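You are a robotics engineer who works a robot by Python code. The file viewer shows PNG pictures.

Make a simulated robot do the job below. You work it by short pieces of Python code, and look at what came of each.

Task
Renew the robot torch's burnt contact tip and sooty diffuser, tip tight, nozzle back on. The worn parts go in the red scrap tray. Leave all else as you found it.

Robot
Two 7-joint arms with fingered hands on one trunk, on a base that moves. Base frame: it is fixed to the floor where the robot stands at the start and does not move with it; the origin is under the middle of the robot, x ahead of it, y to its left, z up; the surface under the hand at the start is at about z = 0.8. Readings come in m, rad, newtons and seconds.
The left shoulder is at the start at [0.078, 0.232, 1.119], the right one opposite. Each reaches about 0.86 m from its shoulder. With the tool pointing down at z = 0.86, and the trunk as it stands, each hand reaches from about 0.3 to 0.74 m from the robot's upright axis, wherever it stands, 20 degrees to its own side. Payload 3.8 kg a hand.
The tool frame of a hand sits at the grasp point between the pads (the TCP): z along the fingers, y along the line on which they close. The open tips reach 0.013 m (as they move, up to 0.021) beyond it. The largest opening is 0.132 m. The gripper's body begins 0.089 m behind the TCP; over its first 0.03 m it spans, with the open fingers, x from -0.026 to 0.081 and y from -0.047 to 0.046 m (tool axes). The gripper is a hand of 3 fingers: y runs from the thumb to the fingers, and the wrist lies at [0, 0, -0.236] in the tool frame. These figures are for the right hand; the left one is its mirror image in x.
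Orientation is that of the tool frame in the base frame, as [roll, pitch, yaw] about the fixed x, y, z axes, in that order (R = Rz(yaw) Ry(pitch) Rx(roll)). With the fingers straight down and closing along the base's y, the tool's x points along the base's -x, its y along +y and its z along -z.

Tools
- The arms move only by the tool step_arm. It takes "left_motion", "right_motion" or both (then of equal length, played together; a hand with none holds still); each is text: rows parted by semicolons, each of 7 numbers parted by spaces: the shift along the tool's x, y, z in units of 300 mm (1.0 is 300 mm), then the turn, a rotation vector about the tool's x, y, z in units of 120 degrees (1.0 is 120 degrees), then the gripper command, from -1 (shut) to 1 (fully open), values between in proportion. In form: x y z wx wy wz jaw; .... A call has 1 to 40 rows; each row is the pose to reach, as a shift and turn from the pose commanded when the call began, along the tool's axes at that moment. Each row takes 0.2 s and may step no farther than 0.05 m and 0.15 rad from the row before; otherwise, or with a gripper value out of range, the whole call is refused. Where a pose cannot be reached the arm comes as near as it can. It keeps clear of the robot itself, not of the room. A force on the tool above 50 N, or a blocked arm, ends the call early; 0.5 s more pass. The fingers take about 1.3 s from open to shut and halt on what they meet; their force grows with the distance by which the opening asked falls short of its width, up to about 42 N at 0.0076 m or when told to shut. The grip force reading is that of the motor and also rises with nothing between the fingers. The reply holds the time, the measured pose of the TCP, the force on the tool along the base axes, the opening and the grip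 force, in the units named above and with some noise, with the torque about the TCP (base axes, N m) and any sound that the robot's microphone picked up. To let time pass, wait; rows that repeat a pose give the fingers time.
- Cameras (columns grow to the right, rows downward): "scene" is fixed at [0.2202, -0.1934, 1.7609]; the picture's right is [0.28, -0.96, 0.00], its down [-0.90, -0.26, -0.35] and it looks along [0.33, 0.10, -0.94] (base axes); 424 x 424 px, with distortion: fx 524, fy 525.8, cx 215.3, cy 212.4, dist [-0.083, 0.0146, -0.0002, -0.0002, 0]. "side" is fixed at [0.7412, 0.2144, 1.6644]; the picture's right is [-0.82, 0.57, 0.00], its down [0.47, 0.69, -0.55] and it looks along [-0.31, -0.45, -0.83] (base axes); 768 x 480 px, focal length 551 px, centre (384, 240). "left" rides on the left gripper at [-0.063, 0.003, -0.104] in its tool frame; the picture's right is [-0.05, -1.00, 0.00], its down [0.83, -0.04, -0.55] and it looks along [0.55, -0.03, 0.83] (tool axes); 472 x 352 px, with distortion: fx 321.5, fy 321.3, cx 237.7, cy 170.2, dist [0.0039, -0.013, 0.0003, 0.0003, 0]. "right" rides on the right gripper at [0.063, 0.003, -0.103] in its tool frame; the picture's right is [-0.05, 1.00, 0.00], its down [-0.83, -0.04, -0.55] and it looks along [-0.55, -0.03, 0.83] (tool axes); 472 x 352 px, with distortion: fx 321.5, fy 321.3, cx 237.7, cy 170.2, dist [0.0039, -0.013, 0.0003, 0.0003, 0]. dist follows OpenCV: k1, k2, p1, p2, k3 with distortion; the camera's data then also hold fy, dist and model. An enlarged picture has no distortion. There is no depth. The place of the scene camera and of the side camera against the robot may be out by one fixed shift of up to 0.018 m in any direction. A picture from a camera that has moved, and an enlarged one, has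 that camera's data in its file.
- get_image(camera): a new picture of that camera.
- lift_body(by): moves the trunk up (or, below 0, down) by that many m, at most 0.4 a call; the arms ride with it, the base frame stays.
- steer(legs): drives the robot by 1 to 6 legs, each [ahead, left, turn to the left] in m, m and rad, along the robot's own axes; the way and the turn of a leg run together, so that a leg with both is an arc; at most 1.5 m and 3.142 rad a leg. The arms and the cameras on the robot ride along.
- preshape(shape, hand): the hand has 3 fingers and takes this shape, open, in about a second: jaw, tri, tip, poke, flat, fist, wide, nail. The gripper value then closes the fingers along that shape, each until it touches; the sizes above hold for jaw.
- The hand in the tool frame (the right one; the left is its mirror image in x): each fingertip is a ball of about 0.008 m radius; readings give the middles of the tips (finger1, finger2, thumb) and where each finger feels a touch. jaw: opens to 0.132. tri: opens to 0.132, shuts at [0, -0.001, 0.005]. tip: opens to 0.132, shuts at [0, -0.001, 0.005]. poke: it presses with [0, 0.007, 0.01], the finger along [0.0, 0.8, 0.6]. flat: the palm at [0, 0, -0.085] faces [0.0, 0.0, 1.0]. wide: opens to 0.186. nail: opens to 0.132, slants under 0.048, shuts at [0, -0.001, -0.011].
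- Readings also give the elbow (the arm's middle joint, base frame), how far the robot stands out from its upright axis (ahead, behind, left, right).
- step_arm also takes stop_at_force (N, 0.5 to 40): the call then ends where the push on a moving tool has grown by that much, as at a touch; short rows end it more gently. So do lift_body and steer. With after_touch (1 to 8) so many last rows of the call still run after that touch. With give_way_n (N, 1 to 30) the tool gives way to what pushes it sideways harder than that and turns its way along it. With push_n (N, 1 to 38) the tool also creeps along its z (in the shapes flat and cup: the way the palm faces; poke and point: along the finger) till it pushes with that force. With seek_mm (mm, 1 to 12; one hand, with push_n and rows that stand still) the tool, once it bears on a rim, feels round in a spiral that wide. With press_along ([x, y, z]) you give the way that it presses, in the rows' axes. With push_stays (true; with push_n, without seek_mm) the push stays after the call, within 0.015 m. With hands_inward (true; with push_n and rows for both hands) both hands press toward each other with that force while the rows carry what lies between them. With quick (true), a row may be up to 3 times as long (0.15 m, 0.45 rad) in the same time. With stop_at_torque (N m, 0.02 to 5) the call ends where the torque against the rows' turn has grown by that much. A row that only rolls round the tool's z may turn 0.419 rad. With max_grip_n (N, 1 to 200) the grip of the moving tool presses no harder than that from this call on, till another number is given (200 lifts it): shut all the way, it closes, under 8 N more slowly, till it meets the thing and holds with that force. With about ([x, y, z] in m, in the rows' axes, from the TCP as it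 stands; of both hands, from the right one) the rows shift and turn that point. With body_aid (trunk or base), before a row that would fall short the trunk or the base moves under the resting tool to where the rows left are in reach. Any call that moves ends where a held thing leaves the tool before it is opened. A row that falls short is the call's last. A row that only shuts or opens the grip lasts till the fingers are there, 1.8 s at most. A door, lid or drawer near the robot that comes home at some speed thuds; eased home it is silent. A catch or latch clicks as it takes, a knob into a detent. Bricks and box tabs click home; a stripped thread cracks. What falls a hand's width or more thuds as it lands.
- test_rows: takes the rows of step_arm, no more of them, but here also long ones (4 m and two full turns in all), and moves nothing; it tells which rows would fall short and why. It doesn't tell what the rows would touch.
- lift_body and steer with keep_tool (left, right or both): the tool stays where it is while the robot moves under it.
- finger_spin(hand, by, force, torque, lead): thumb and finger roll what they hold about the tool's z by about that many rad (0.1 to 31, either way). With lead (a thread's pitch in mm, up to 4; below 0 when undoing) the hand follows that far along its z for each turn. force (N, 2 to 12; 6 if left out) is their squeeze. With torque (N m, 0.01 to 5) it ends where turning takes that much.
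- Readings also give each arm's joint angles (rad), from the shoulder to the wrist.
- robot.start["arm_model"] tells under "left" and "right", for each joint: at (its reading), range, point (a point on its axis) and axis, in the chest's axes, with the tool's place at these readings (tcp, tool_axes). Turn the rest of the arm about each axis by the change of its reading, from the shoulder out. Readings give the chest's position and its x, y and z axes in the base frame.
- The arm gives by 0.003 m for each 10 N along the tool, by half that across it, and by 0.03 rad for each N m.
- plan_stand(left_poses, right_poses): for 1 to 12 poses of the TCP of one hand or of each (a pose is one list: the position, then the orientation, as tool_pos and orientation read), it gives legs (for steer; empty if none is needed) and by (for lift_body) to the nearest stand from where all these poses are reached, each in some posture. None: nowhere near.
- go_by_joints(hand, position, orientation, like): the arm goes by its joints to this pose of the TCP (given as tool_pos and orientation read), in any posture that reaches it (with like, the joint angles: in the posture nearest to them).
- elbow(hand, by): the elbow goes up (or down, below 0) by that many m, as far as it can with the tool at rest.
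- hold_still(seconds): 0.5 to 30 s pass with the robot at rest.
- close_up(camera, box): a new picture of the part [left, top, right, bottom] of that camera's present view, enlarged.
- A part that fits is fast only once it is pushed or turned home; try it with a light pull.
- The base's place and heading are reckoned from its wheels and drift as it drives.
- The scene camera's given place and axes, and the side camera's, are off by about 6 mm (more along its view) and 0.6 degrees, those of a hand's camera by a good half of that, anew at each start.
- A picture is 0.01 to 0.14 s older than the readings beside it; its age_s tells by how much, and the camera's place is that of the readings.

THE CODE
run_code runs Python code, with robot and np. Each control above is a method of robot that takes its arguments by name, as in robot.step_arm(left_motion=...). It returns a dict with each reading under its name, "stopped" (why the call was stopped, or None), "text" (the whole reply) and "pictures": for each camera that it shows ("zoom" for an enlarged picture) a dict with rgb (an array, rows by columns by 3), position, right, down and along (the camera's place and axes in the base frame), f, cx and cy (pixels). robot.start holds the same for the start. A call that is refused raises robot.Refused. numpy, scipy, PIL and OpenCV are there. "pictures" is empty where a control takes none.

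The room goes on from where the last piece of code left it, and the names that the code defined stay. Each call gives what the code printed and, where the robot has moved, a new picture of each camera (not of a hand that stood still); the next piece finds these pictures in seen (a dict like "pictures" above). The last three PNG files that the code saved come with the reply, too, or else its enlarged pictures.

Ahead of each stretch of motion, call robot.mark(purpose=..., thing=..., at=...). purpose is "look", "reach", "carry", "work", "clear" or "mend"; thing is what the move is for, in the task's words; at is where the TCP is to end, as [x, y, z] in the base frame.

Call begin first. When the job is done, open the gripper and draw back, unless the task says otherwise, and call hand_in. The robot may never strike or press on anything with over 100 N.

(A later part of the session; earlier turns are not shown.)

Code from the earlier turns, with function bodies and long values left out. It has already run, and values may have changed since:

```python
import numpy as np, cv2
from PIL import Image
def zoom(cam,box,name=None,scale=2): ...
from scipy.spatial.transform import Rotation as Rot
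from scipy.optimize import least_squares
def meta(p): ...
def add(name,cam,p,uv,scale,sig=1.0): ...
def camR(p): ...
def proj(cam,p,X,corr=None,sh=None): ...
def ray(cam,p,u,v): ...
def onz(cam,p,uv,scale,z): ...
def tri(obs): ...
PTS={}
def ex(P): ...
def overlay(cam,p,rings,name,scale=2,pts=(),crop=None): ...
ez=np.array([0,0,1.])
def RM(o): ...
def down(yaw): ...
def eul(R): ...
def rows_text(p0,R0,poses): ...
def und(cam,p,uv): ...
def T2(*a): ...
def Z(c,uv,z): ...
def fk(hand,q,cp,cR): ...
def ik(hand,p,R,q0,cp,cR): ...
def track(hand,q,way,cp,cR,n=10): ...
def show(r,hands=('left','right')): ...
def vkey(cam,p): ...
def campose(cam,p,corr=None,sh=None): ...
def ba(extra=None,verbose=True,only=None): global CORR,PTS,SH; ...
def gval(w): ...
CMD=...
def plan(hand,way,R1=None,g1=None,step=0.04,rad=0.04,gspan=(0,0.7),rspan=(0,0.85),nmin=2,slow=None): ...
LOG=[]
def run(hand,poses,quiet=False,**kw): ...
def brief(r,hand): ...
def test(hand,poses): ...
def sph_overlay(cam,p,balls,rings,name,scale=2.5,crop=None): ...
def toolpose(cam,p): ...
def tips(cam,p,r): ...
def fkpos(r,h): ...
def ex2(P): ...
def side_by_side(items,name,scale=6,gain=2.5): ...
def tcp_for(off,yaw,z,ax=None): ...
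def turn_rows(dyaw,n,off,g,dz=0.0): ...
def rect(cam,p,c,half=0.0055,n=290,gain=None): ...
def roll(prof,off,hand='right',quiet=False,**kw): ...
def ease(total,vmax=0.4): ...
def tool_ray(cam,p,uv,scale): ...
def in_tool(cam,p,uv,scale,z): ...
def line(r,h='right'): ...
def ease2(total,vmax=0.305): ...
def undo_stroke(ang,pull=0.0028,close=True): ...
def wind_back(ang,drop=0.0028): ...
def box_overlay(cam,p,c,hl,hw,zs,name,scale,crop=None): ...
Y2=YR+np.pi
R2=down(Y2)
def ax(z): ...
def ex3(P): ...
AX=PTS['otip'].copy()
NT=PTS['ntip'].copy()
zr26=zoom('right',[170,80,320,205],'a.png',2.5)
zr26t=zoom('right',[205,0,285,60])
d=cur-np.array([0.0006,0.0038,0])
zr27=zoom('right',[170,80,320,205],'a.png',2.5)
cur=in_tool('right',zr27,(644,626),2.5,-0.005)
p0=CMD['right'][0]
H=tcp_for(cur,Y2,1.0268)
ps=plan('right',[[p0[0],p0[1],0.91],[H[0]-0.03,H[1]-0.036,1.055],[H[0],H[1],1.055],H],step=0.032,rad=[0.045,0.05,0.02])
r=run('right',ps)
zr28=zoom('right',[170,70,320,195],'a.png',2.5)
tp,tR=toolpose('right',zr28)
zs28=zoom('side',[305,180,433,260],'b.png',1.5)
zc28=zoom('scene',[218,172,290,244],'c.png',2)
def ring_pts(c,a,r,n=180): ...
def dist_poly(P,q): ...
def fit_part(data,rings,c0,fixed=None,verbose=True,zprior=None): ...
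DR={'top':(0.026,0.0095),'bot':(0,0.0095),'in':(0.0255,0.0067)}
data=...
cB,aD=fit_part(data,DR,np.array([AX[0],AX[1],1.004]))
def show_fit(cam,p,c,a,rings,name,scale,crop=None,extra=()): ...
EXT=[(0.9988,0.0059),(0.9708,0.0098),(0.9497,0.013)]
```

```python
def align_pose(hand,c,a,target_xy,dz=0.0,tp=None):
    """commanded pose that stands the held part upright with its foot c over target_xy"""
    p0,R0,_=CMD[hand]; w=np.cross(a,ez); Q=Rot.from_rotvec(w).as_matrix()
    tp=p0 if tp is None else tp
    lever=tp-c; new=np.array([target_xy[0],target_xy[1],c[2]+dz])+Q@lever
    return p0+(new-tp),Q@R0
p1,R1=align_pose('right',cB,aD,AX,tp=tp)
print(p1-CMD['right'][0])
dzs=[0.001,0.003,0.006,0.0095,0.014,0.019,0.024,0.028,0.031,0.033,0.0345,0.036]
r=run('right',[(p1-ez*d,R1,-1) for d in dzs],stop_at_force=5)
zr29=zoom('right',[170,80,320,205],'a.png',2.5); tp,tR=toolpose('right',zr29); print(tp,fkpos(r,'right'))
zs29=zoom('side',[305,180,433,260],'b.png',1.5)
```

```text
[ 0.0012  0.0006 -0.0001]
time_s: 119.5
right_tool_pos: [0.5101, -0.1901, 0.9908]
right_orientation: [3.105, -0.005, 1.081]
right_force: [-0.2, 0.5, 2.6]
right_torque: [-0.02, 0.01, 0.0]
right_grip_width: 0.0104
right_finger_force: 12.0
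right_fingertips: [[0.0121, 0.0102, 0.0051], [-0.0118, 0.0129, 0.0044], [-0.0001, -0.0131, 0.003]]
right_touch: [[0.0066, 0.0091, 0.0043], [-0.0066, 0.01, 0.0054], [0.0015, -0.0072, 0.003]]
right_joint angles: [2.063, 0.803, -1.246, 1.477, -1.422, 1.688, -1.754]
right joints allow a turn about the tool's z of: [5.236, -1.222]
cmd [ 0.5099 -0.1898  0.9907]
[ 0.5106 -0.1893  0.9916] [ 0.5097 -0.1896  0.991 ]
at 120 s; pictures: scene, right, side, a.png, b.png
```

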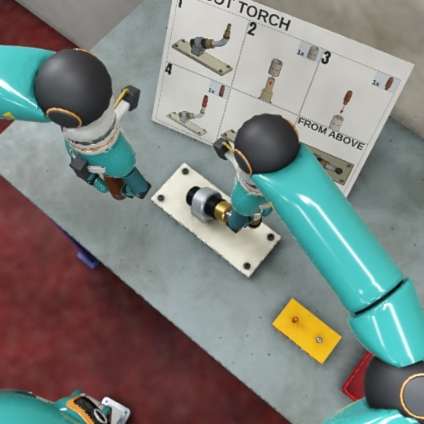

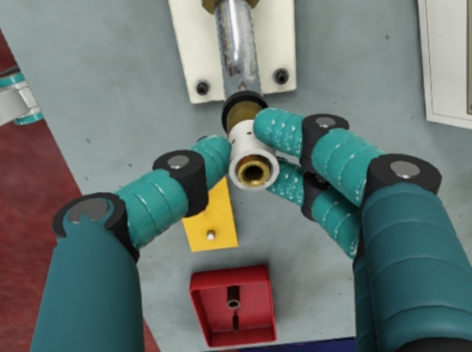

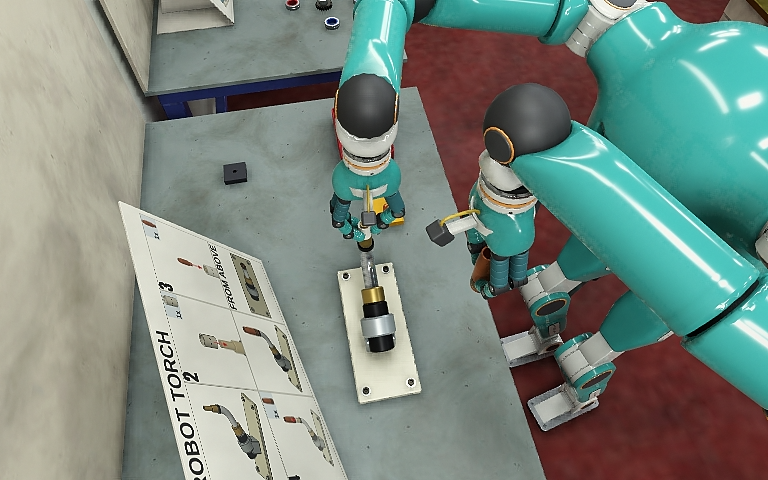

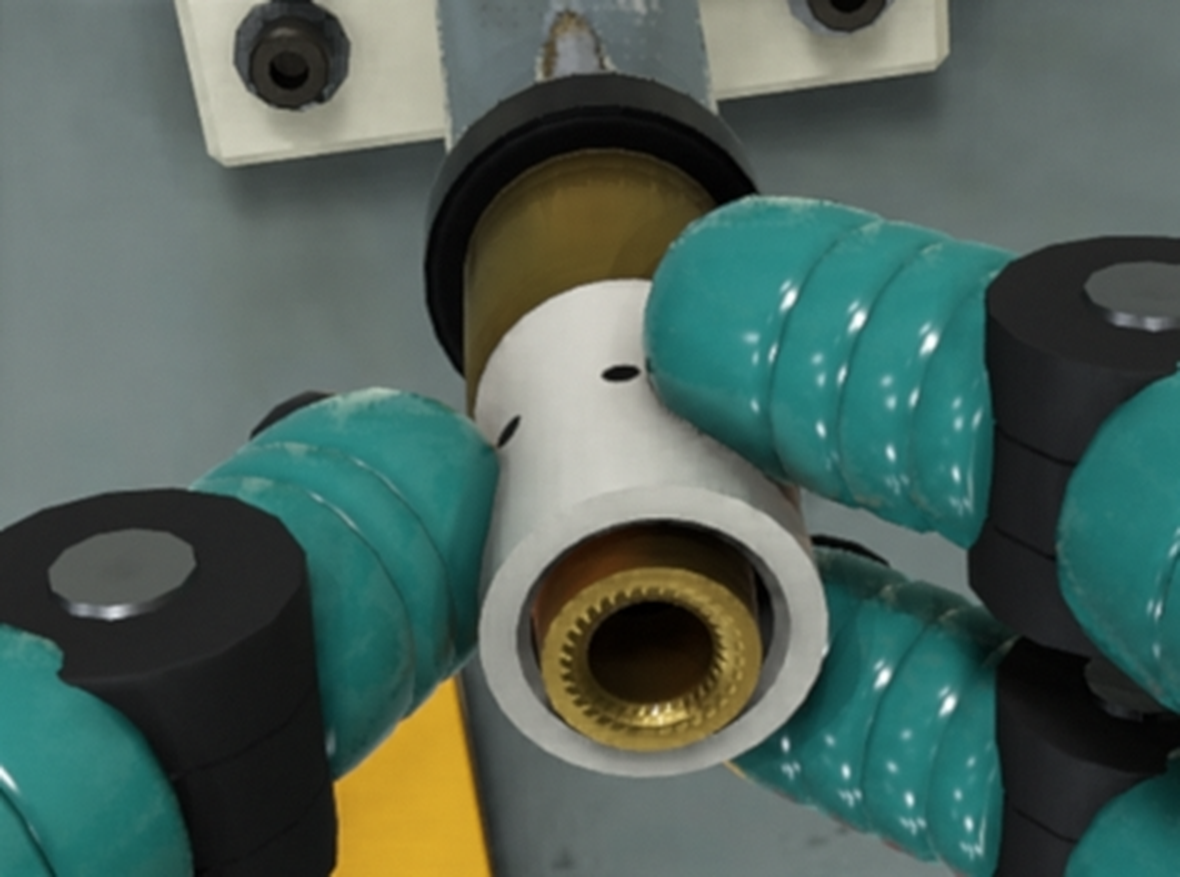

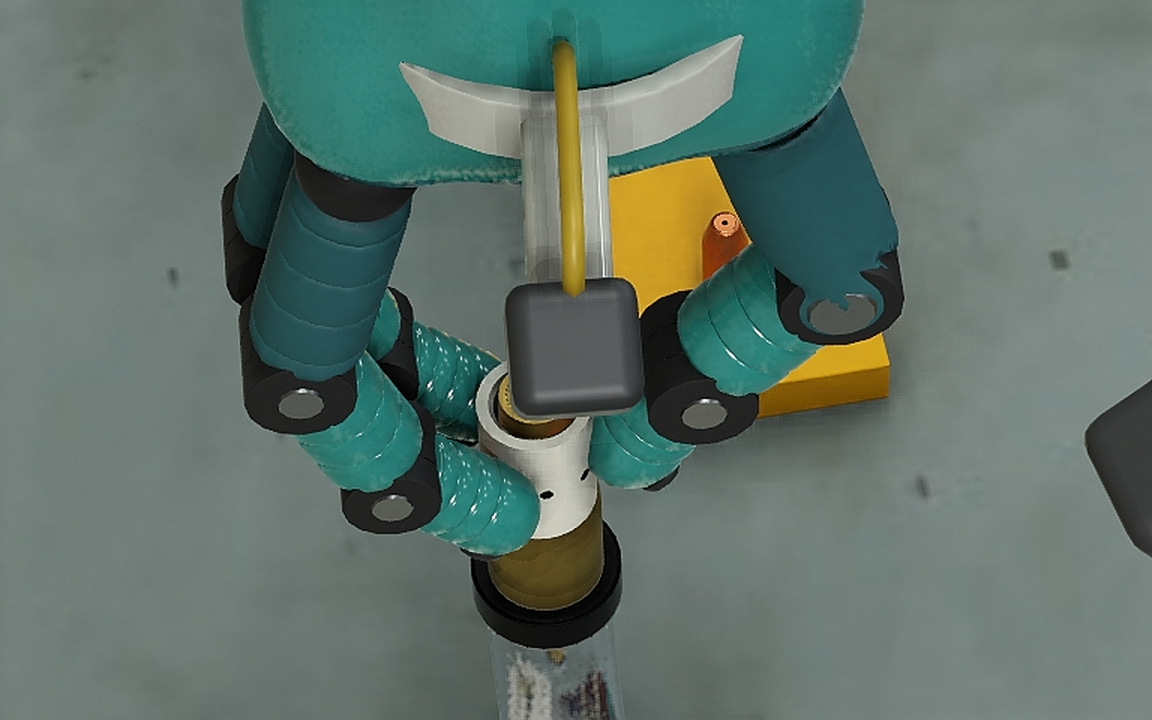

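```python
p0,R0,_=CMD['right']
robot.mark(purpose='clear',thing='new diffuser',at=[float(p0[0]),float(p0[1]),1.03])
r=run('right',[(p0,R0,gval(0.03))]*3,quiet=True); line(r)
```

```text
121.1 None pos [0.5101, -0.1904, 0.9892] F [0.8, 1.2, 0.1] [0.01, -0.1, 1.23] Tz -0.01 w 0.0289 0.1 None q7 -1.754 heard None
at 121 s; pictures: scene, right, side
```

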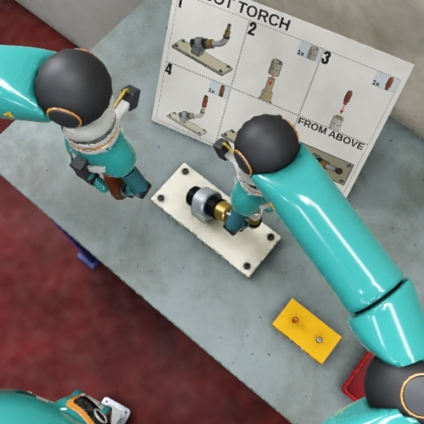

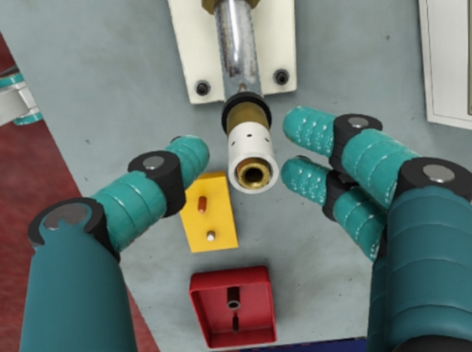

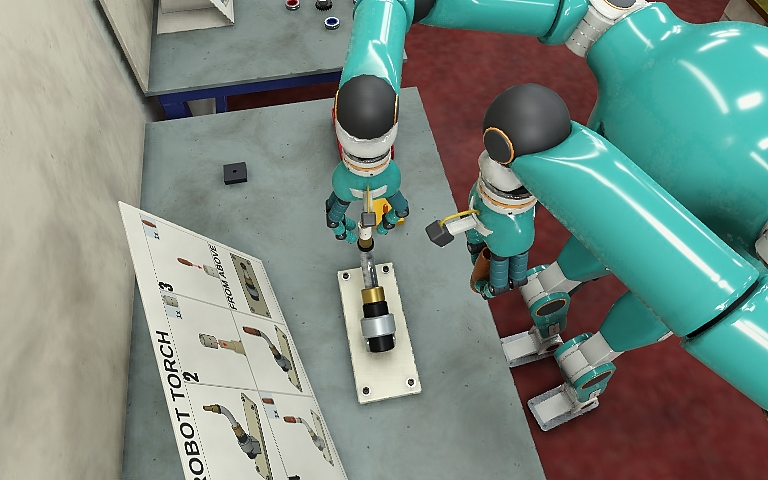

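```python
assert r['right_grip_width']>0.022 and not r.get('right_touch'), 'not open'
Y3=3.6; R3=down(Y3); OFF1=np.array([0.0060,0.0010,0])
GT=tcp_for(OFF1,Y3,0.8288,NT)
robot.mark(purpose='reach',thing='new contact tip',at=[float(a) for a in GT])
p0=CMD['right'][0]
ps=plan('right',[[p0[0],p0[1],1.045],[p0[0]-0.05,p0[1]-0.05,1.03],[GT[0],GT[1],0.90],GT],R1=R3,g1=gval(0.024),step=0.036,rad=[0.025,0.04,0.045],gspan=(0.35,0.7),rspan=(0.15,0.8))
print(np.array([p for p,_,_ in ps]))
r=run('right',ps)
zr30=zoom('right',[180,90,300,180],'a.png',2.5); tp,tR=toolpose('right',zr30); print(tp,fkpos(r,'right'))
zs30=zoom('side',[320,160,448,240],'b.png',1.5)
zc30=zoom('scene',[218,180,290,252],'c.png',2)
```

```text
[[ 0.5099 -0.1898  0.9987]
 [ 0.5099 -0.1898  1.0201]
 [ 0.4958 -0.2038  1.0405]
 [ 0.473  -0.2267  1.0323]
 [ 0.4531 -0.2464  1.0143]
 [ 0.4376 -0.2617  0.9889]
 [ 0.4232 -0.2759  0.9623]
 [ 0.4088 -0.29    0.9356]
 [ 0.3968 -0.3018  0.9068]
 [ 0.3905 -0.3081  0.8746]
 [ 0.3895 -0.309   0.8498]
 [ 0.3895 -0.309   0.8345]
 [ 0.3895 -0.309   0.8288]]
time_s: 124.1
right_tool_pos: [0.3908, -0.3076, 0.8263]
right_orientation: [-3.141, -0.001, 0.456]
right_force: [0.4, -0.4, -0.1]
right_torque: [0.0, 0.02, 0.02]
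right_grip_width: 0.0233
right_finger_force: 0.0
right_fingertips: [[0.0126, 0.0208, 0.005], [-0.0118, 0.0201, 0.0053], [-0.0003, -0.0209, 0.0036]]
right_joint angles: [1.696, 1.237, -1.379, 2.016, -1.607, 1.363, -1.108]
right joints allow a turn about the tool's z of: [4.014, -1.745]
cmd [ 0.3895 -0.309   0.8288]
[ 0.3904 -0.307   0.8288] [ 0.3901 -0.3058  0.8277]
at 124 s; pictures: scene, right, side, a.png, b.png, c.png
```

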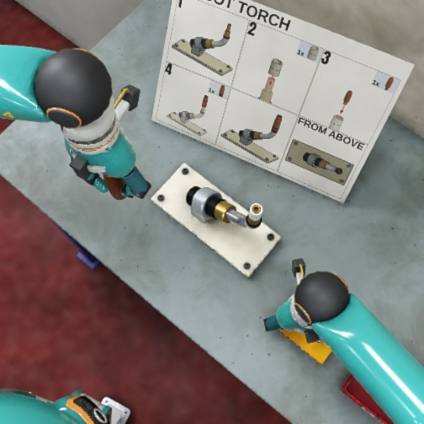

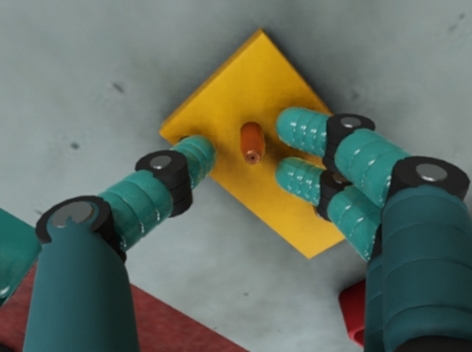

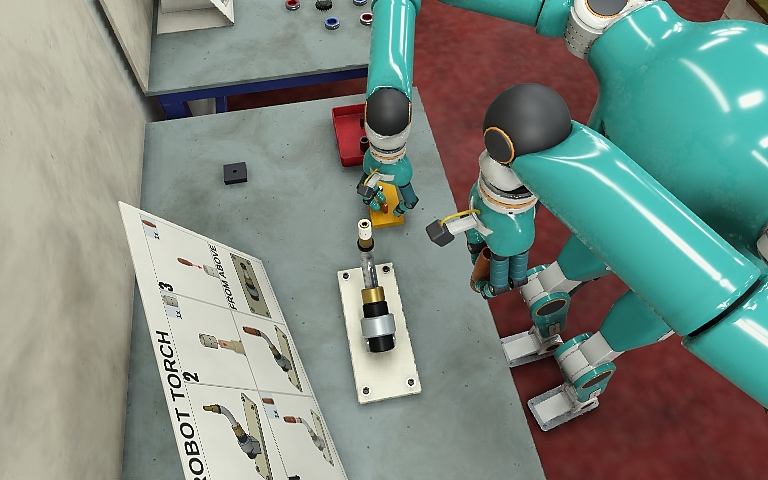

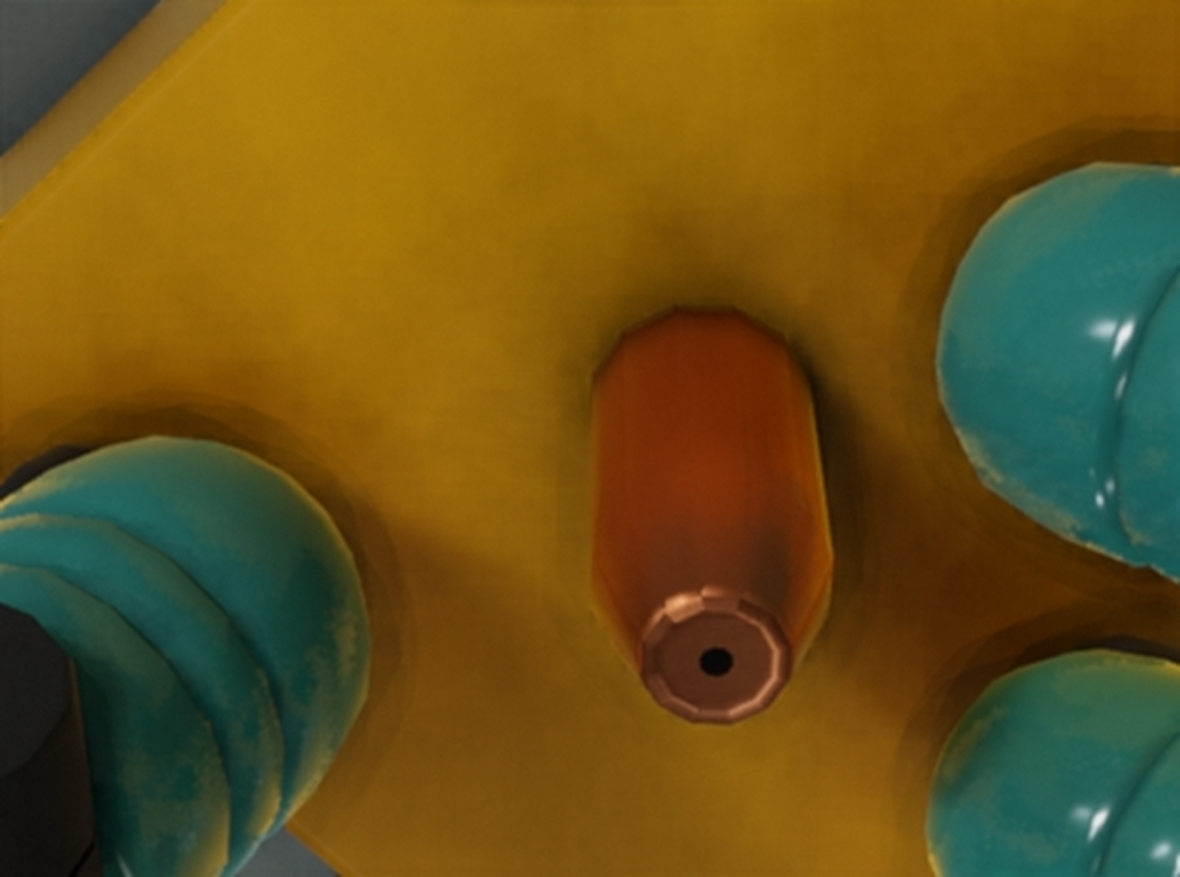

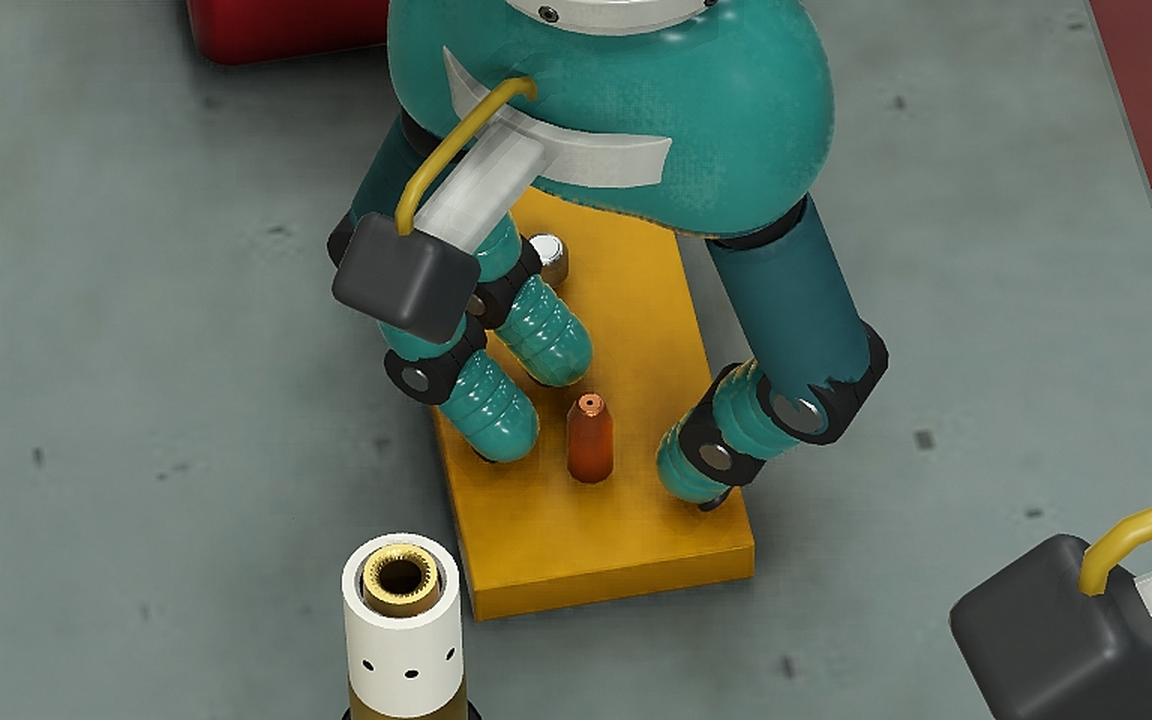

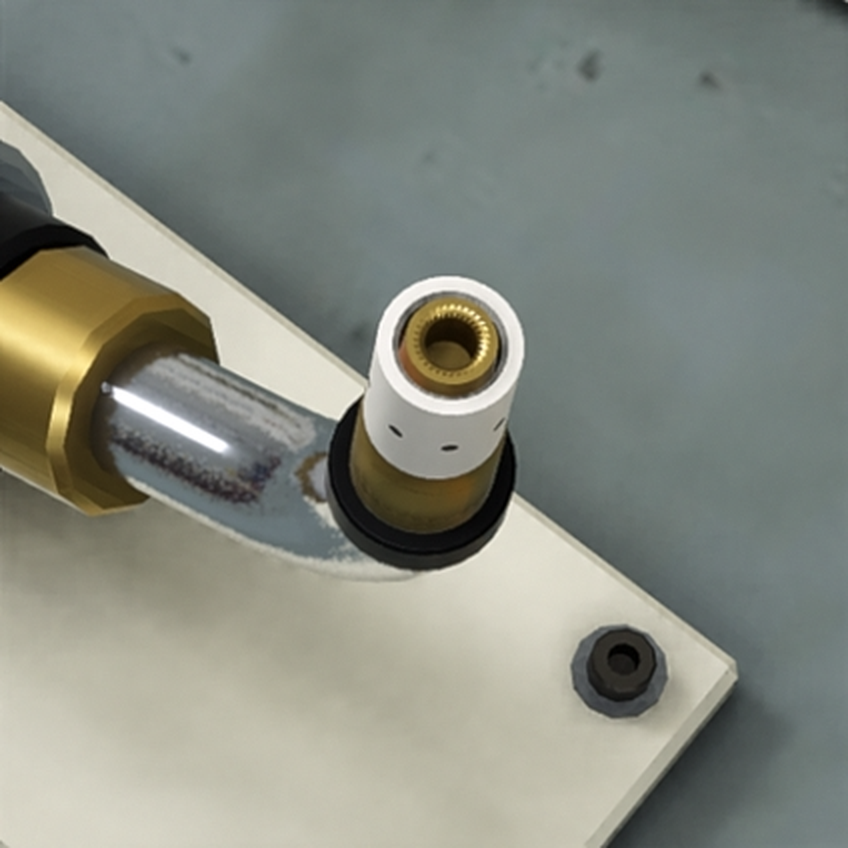

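```python
add('ntip','right',zr30,(716,661),2.5); add('ntip','right',zr26t,(475,181),2)
for n,a,b in (('g1',(1130,356),(503,428)),('g2',(1100,821),(559,352)),('gt',(168,639),(695,466))):
    add(n,'right',zr30,a,2.5,2); add(n,'side',zs30,b,1.5,1.5)
ba(ex3,verbose=False)
tp,tR=toolpose('right',zr30); print(tp,PTS['ntip'],PTS['otip'],PTS['post'])
for n in('g1','g2','gt','ntip'): print(n,tR.T@(PTS[n]-tp))
mid=PTS['gt']+(PTS['g1']-PTS['gt'])*0.515
print('tip top from the pinch line',tR.T@(PTS['ntip']-mid))
print(in_tool('right',zr30,(716,661),2.5,-0.005))
```

```text
[ 0.3904 -0.3068  0.8288] [ 0.3953 -0.3075  0.8324] [ 0.5109 -0.1918  1.0209] [ 0.5109 -0.1919  0.9987]
g1 [0.0103 0.0204 0.0093]
g2 [-0.0134  0.0204  0.0099]
gt [-0.0001 -0.0205  0.0073]
ntip [ 0.0042  0.0027 -0.0036]
tip top from the pinch line [-0.0011  0.0022 -0.0119]
[ 0.005   0.0027 -0.005 ]
at 124 s; pictures: none, as the robot has not moved
```

```python
p0=CMD['right'][0]+R3@np.array([-0.0011,0.0015,-0.0005])
r=run('right',[(p0,R3,gval(0.016)),(p0,R3,gval(0.011)),(p0,R3,-1)],max_grip_n=10)
zr31=zoom('right',[180,90,300,180],'a.png',2.5); tp,tR=toolpose('right',zr31); print(tp,fkpos(r,'right'))
zs31=zoom('side',[320,160,448,240],'b.png',1.5)
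```

```text
time_s: 125.8
right_tool_pos: [0.3901, -0.31, 0.8266]
right_orientation: [-3.141, -0.001, 0.456]
right_force: [-0.4, 0.2, -0.3]
right_mean force: [-0.41, 0.27, 0.18]
right_torque: [0.0, 0.01, -0.04]
right_grip_width: 0.0023
right_finger_force: 0.8
right_fingertips: [[0.0118, 0.0113, 0.0047], [-0.0125, 0.0054, 0.0044], [0.0005, -0.0104, 0.0032]]
right_touch: [[0.0082, 0.0057, 0.0051], -, [0.0034, -0.0027, 0.0042]]
right_joint angles: [1.695, 1.244, -1.379, 2.016, -1.606, 1.361, -1.114]
right joints allow a turn about the tool's z of: [4.014, -1.745]
cmd [ 0.3892 -0.3109  0.8293]
[ 0.3909 -0.3103  0.8279] [ 0.39   -0.3084  0.828 ]
at 126 s; pictures: scene, right, side, a.png, b.png
```

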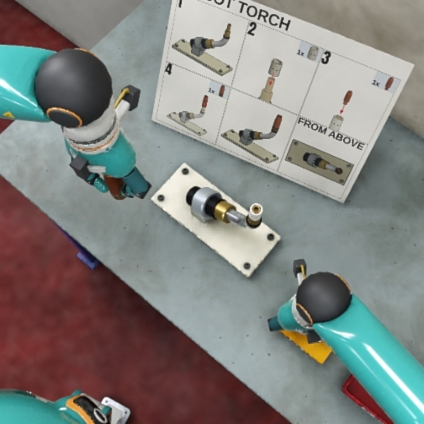

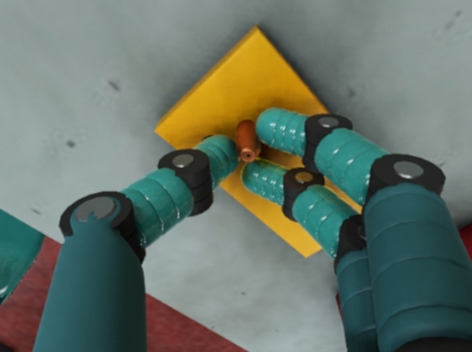

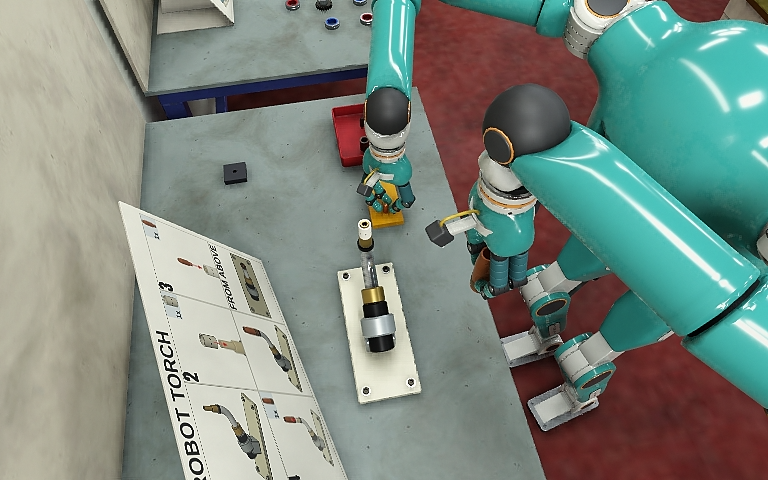

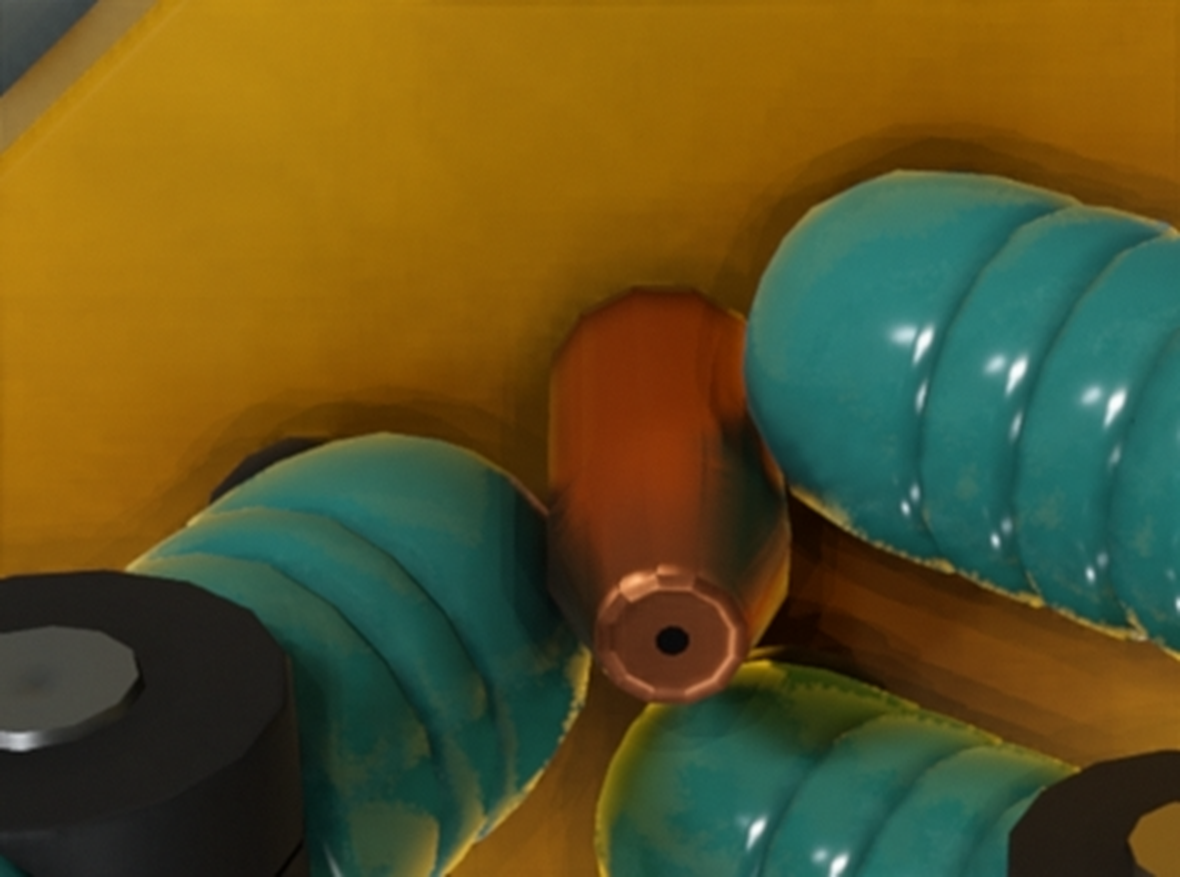

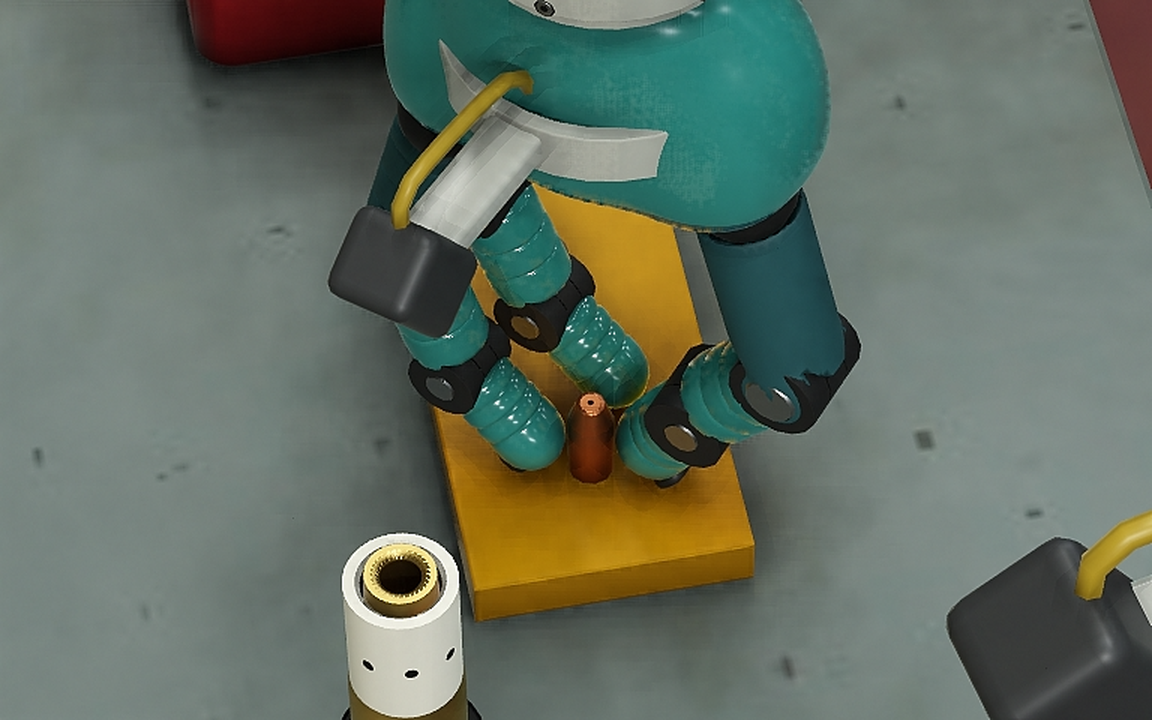

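```python
r=robot.hold_still(seconds=0.5); LOG.append(r); brief(r,'right')
zr31=zoom('right',[180,90,300,180],'a.png',2.5)
zs31=zoom('side',[320,160,448,240],'b.png',1.5)
```

```text
time_s: 126.3
right_tool_pos: [0.3901, -0.3101, 0.8265]
right_orientation: [-3.141, -0.001, 0.456]
right_force: [0.9, 0.0, -0.5]
right_mean force: [-0.1, 0.21, 0.4]
right_torque: [0.01, -0.01, -0.03]
right_grip_width: 0.0015
right_finger_force: 10.2
right_fingertips: [[0.0118, 0.0113, 0.0047], [-0.0119, 0.001, 0.0042], [0.0, -0.0085, 0.0031]]
right_touch: [[0.0082, 0.0061, 0.0048], -, [0.0018, -0.0026, 0.0032]]
right_joint angles: [1.695, 1.244, -1.379, 2.016, -1.606, 1.361, -1.114]
cmd [ 0.3892 -0.3109  0.8293]
at 126 s; pictures: scene, side, a.png, b.png
```

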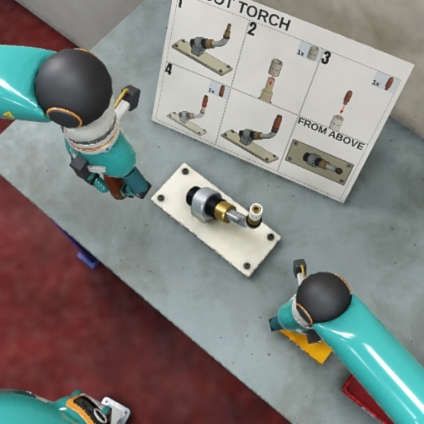

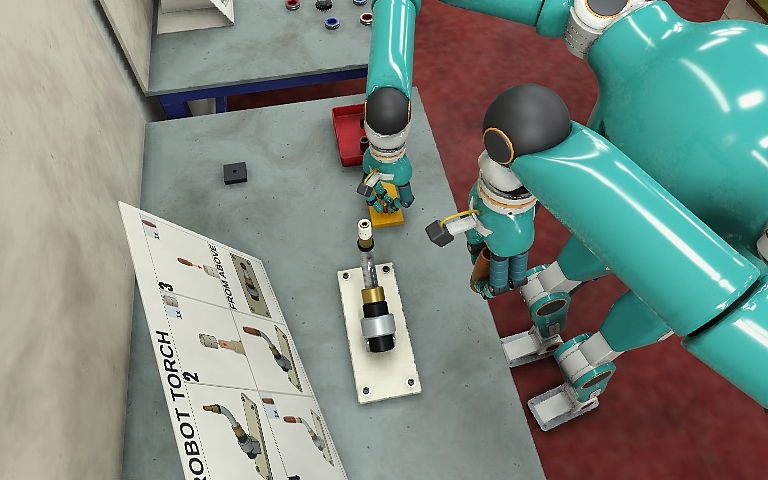

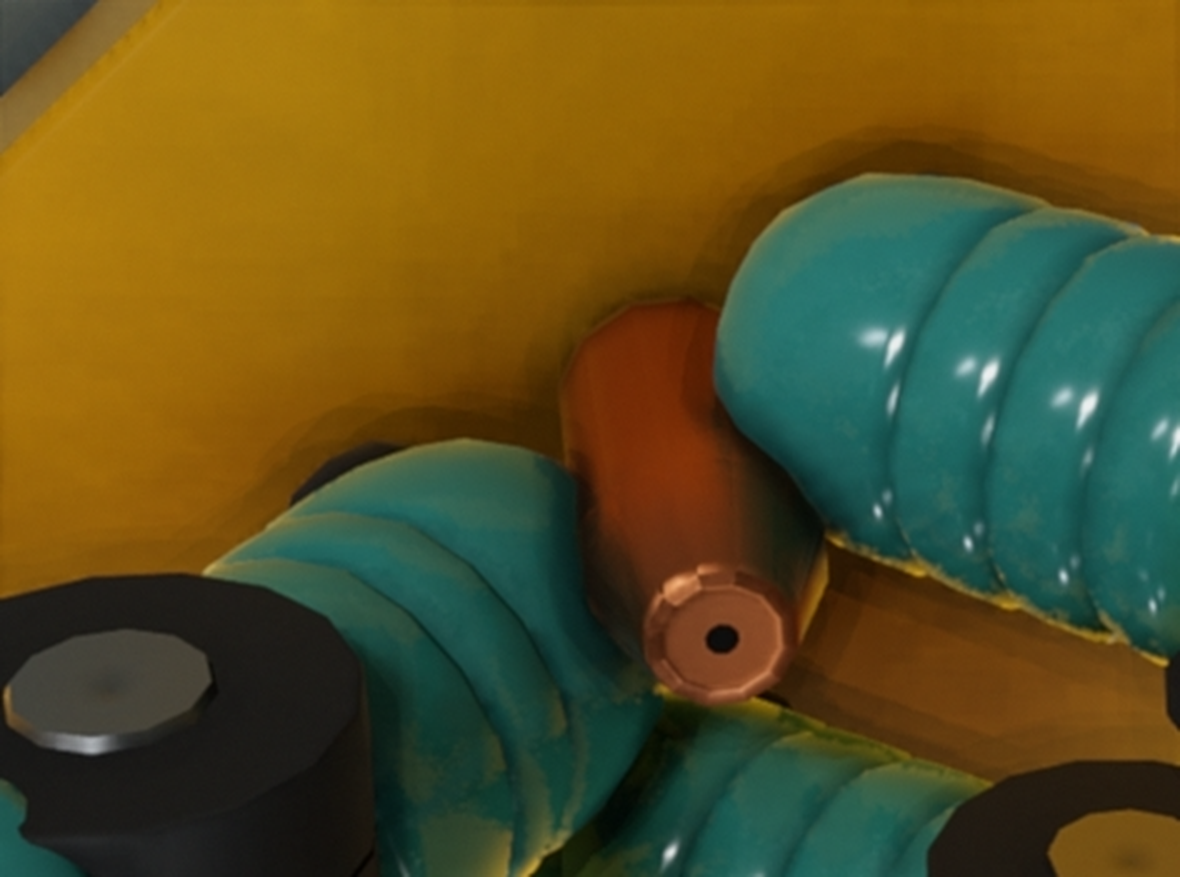

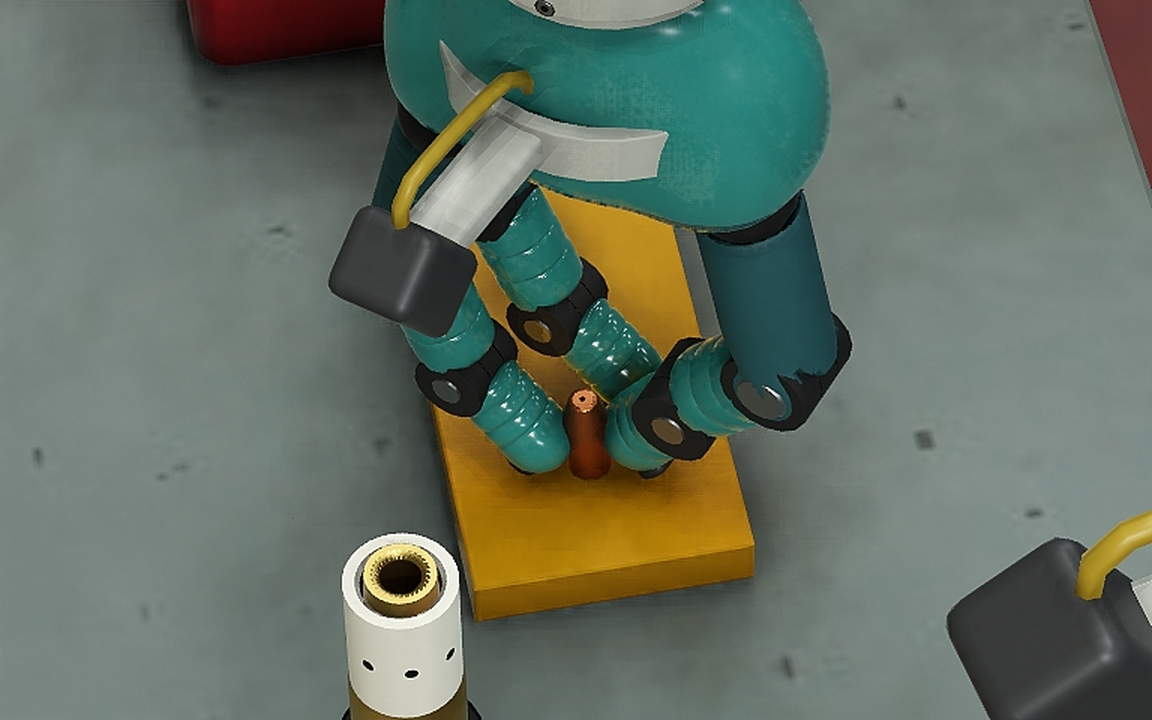

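```python
p0=CMD['right'][0]
H=tcp_for([0.0052,0.0008],Y3,1.0285)
robot.mark(purpose='carry',thing='new contact tip',at=[float(H[0]),float(H[1]),1.019])
r=run('right',[(p0+ez*d,R3,-1) for d in (0.002,0.006,0.012)]+[],quiet=True) if False else None
ps=plan('right',[[p0[0],p0[1],0.90],[H[0]-0.03,H[1]-0.03,1.055],[H[0],H[1],1.055],H],step=0.03,rad=[0.04,0.05,0.018])
ps=[(p0+ez*0.002,R3,-1)]+ps
print(np.array([p for p,_,_ in ps]))
r=run('right',ps)
zr32=zoom('right',[185,80,305,180],'a.png',2.5); tp,tR=toolpose('right',zr32); print(tp,fkpos(r,'right'))
zs32=zoom('side',[305,180,433,260],'b.png',1.5)
zc32=zoom('scene',[218,172,290,244],'c.png',2)
```

```text
[[ 0.3892 -0.3109  0.8313]
 [ 0.3892 -0.3109  0.8362]
 [ 0.3892 -0.3109  0.8546]
 [ 0.3908 -0.3092  0.8833]
 [ 0.3973 -0.3027  0.9104]
 [ 0.4084 -0.2914  0.9344]
 [ 0.421  -0.2787  0.9569]
 [ 0.4336 -0.266   0.9795]
 [ 0.4462 -0.2533  1.002 ]
 [ 0.4589 -0.2404  1.0244]
 [ 0.4734 -0.2258  1.0444]
 [ 0.4919 -0.2073  1.055 ]
 [ 0.5046 -0.1946  1.0464]
 [ 0.5059 -0.1933  1.0334]
 [ 0.5059 -0.1933  1.0285]]
time_s: 129.7
right_tool_pos: [0.5054, -0.1931, 1.0257]
right_orientation: [-3.141, -0.001, 0.457]
right_force: [0.3, -0.4, -0.3]
right_torque: [0.04, -0.03, -0.01]
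right_grip_width: 0.0005
right_finger_force: 10.1
right_fingertips: [[0.0118, 0.0113, 0.0047], [-0.0122, -0.0011, 0.0035], [0.0, -0.0085, 0.0031]]
right_touch: [[0.0077, 0.0058, 0.0049], -, [0.0011, -0.0031, 0.0042]]
right_joint angles: [2.098, 0.798, -1.236, 1.408, -1.36, 1.745, -1.171]
right joints allow a turn about the tool's z of: [4.712, -1.745]
cmd [ 0.5059 -0.1933  1.0285]
[ 0.5055 -0.1939  1.0264] [ 0.506  -0.1932  1.0257]
at 130 s; pictures: scene, right, side, a.png, b.png, c.png
```

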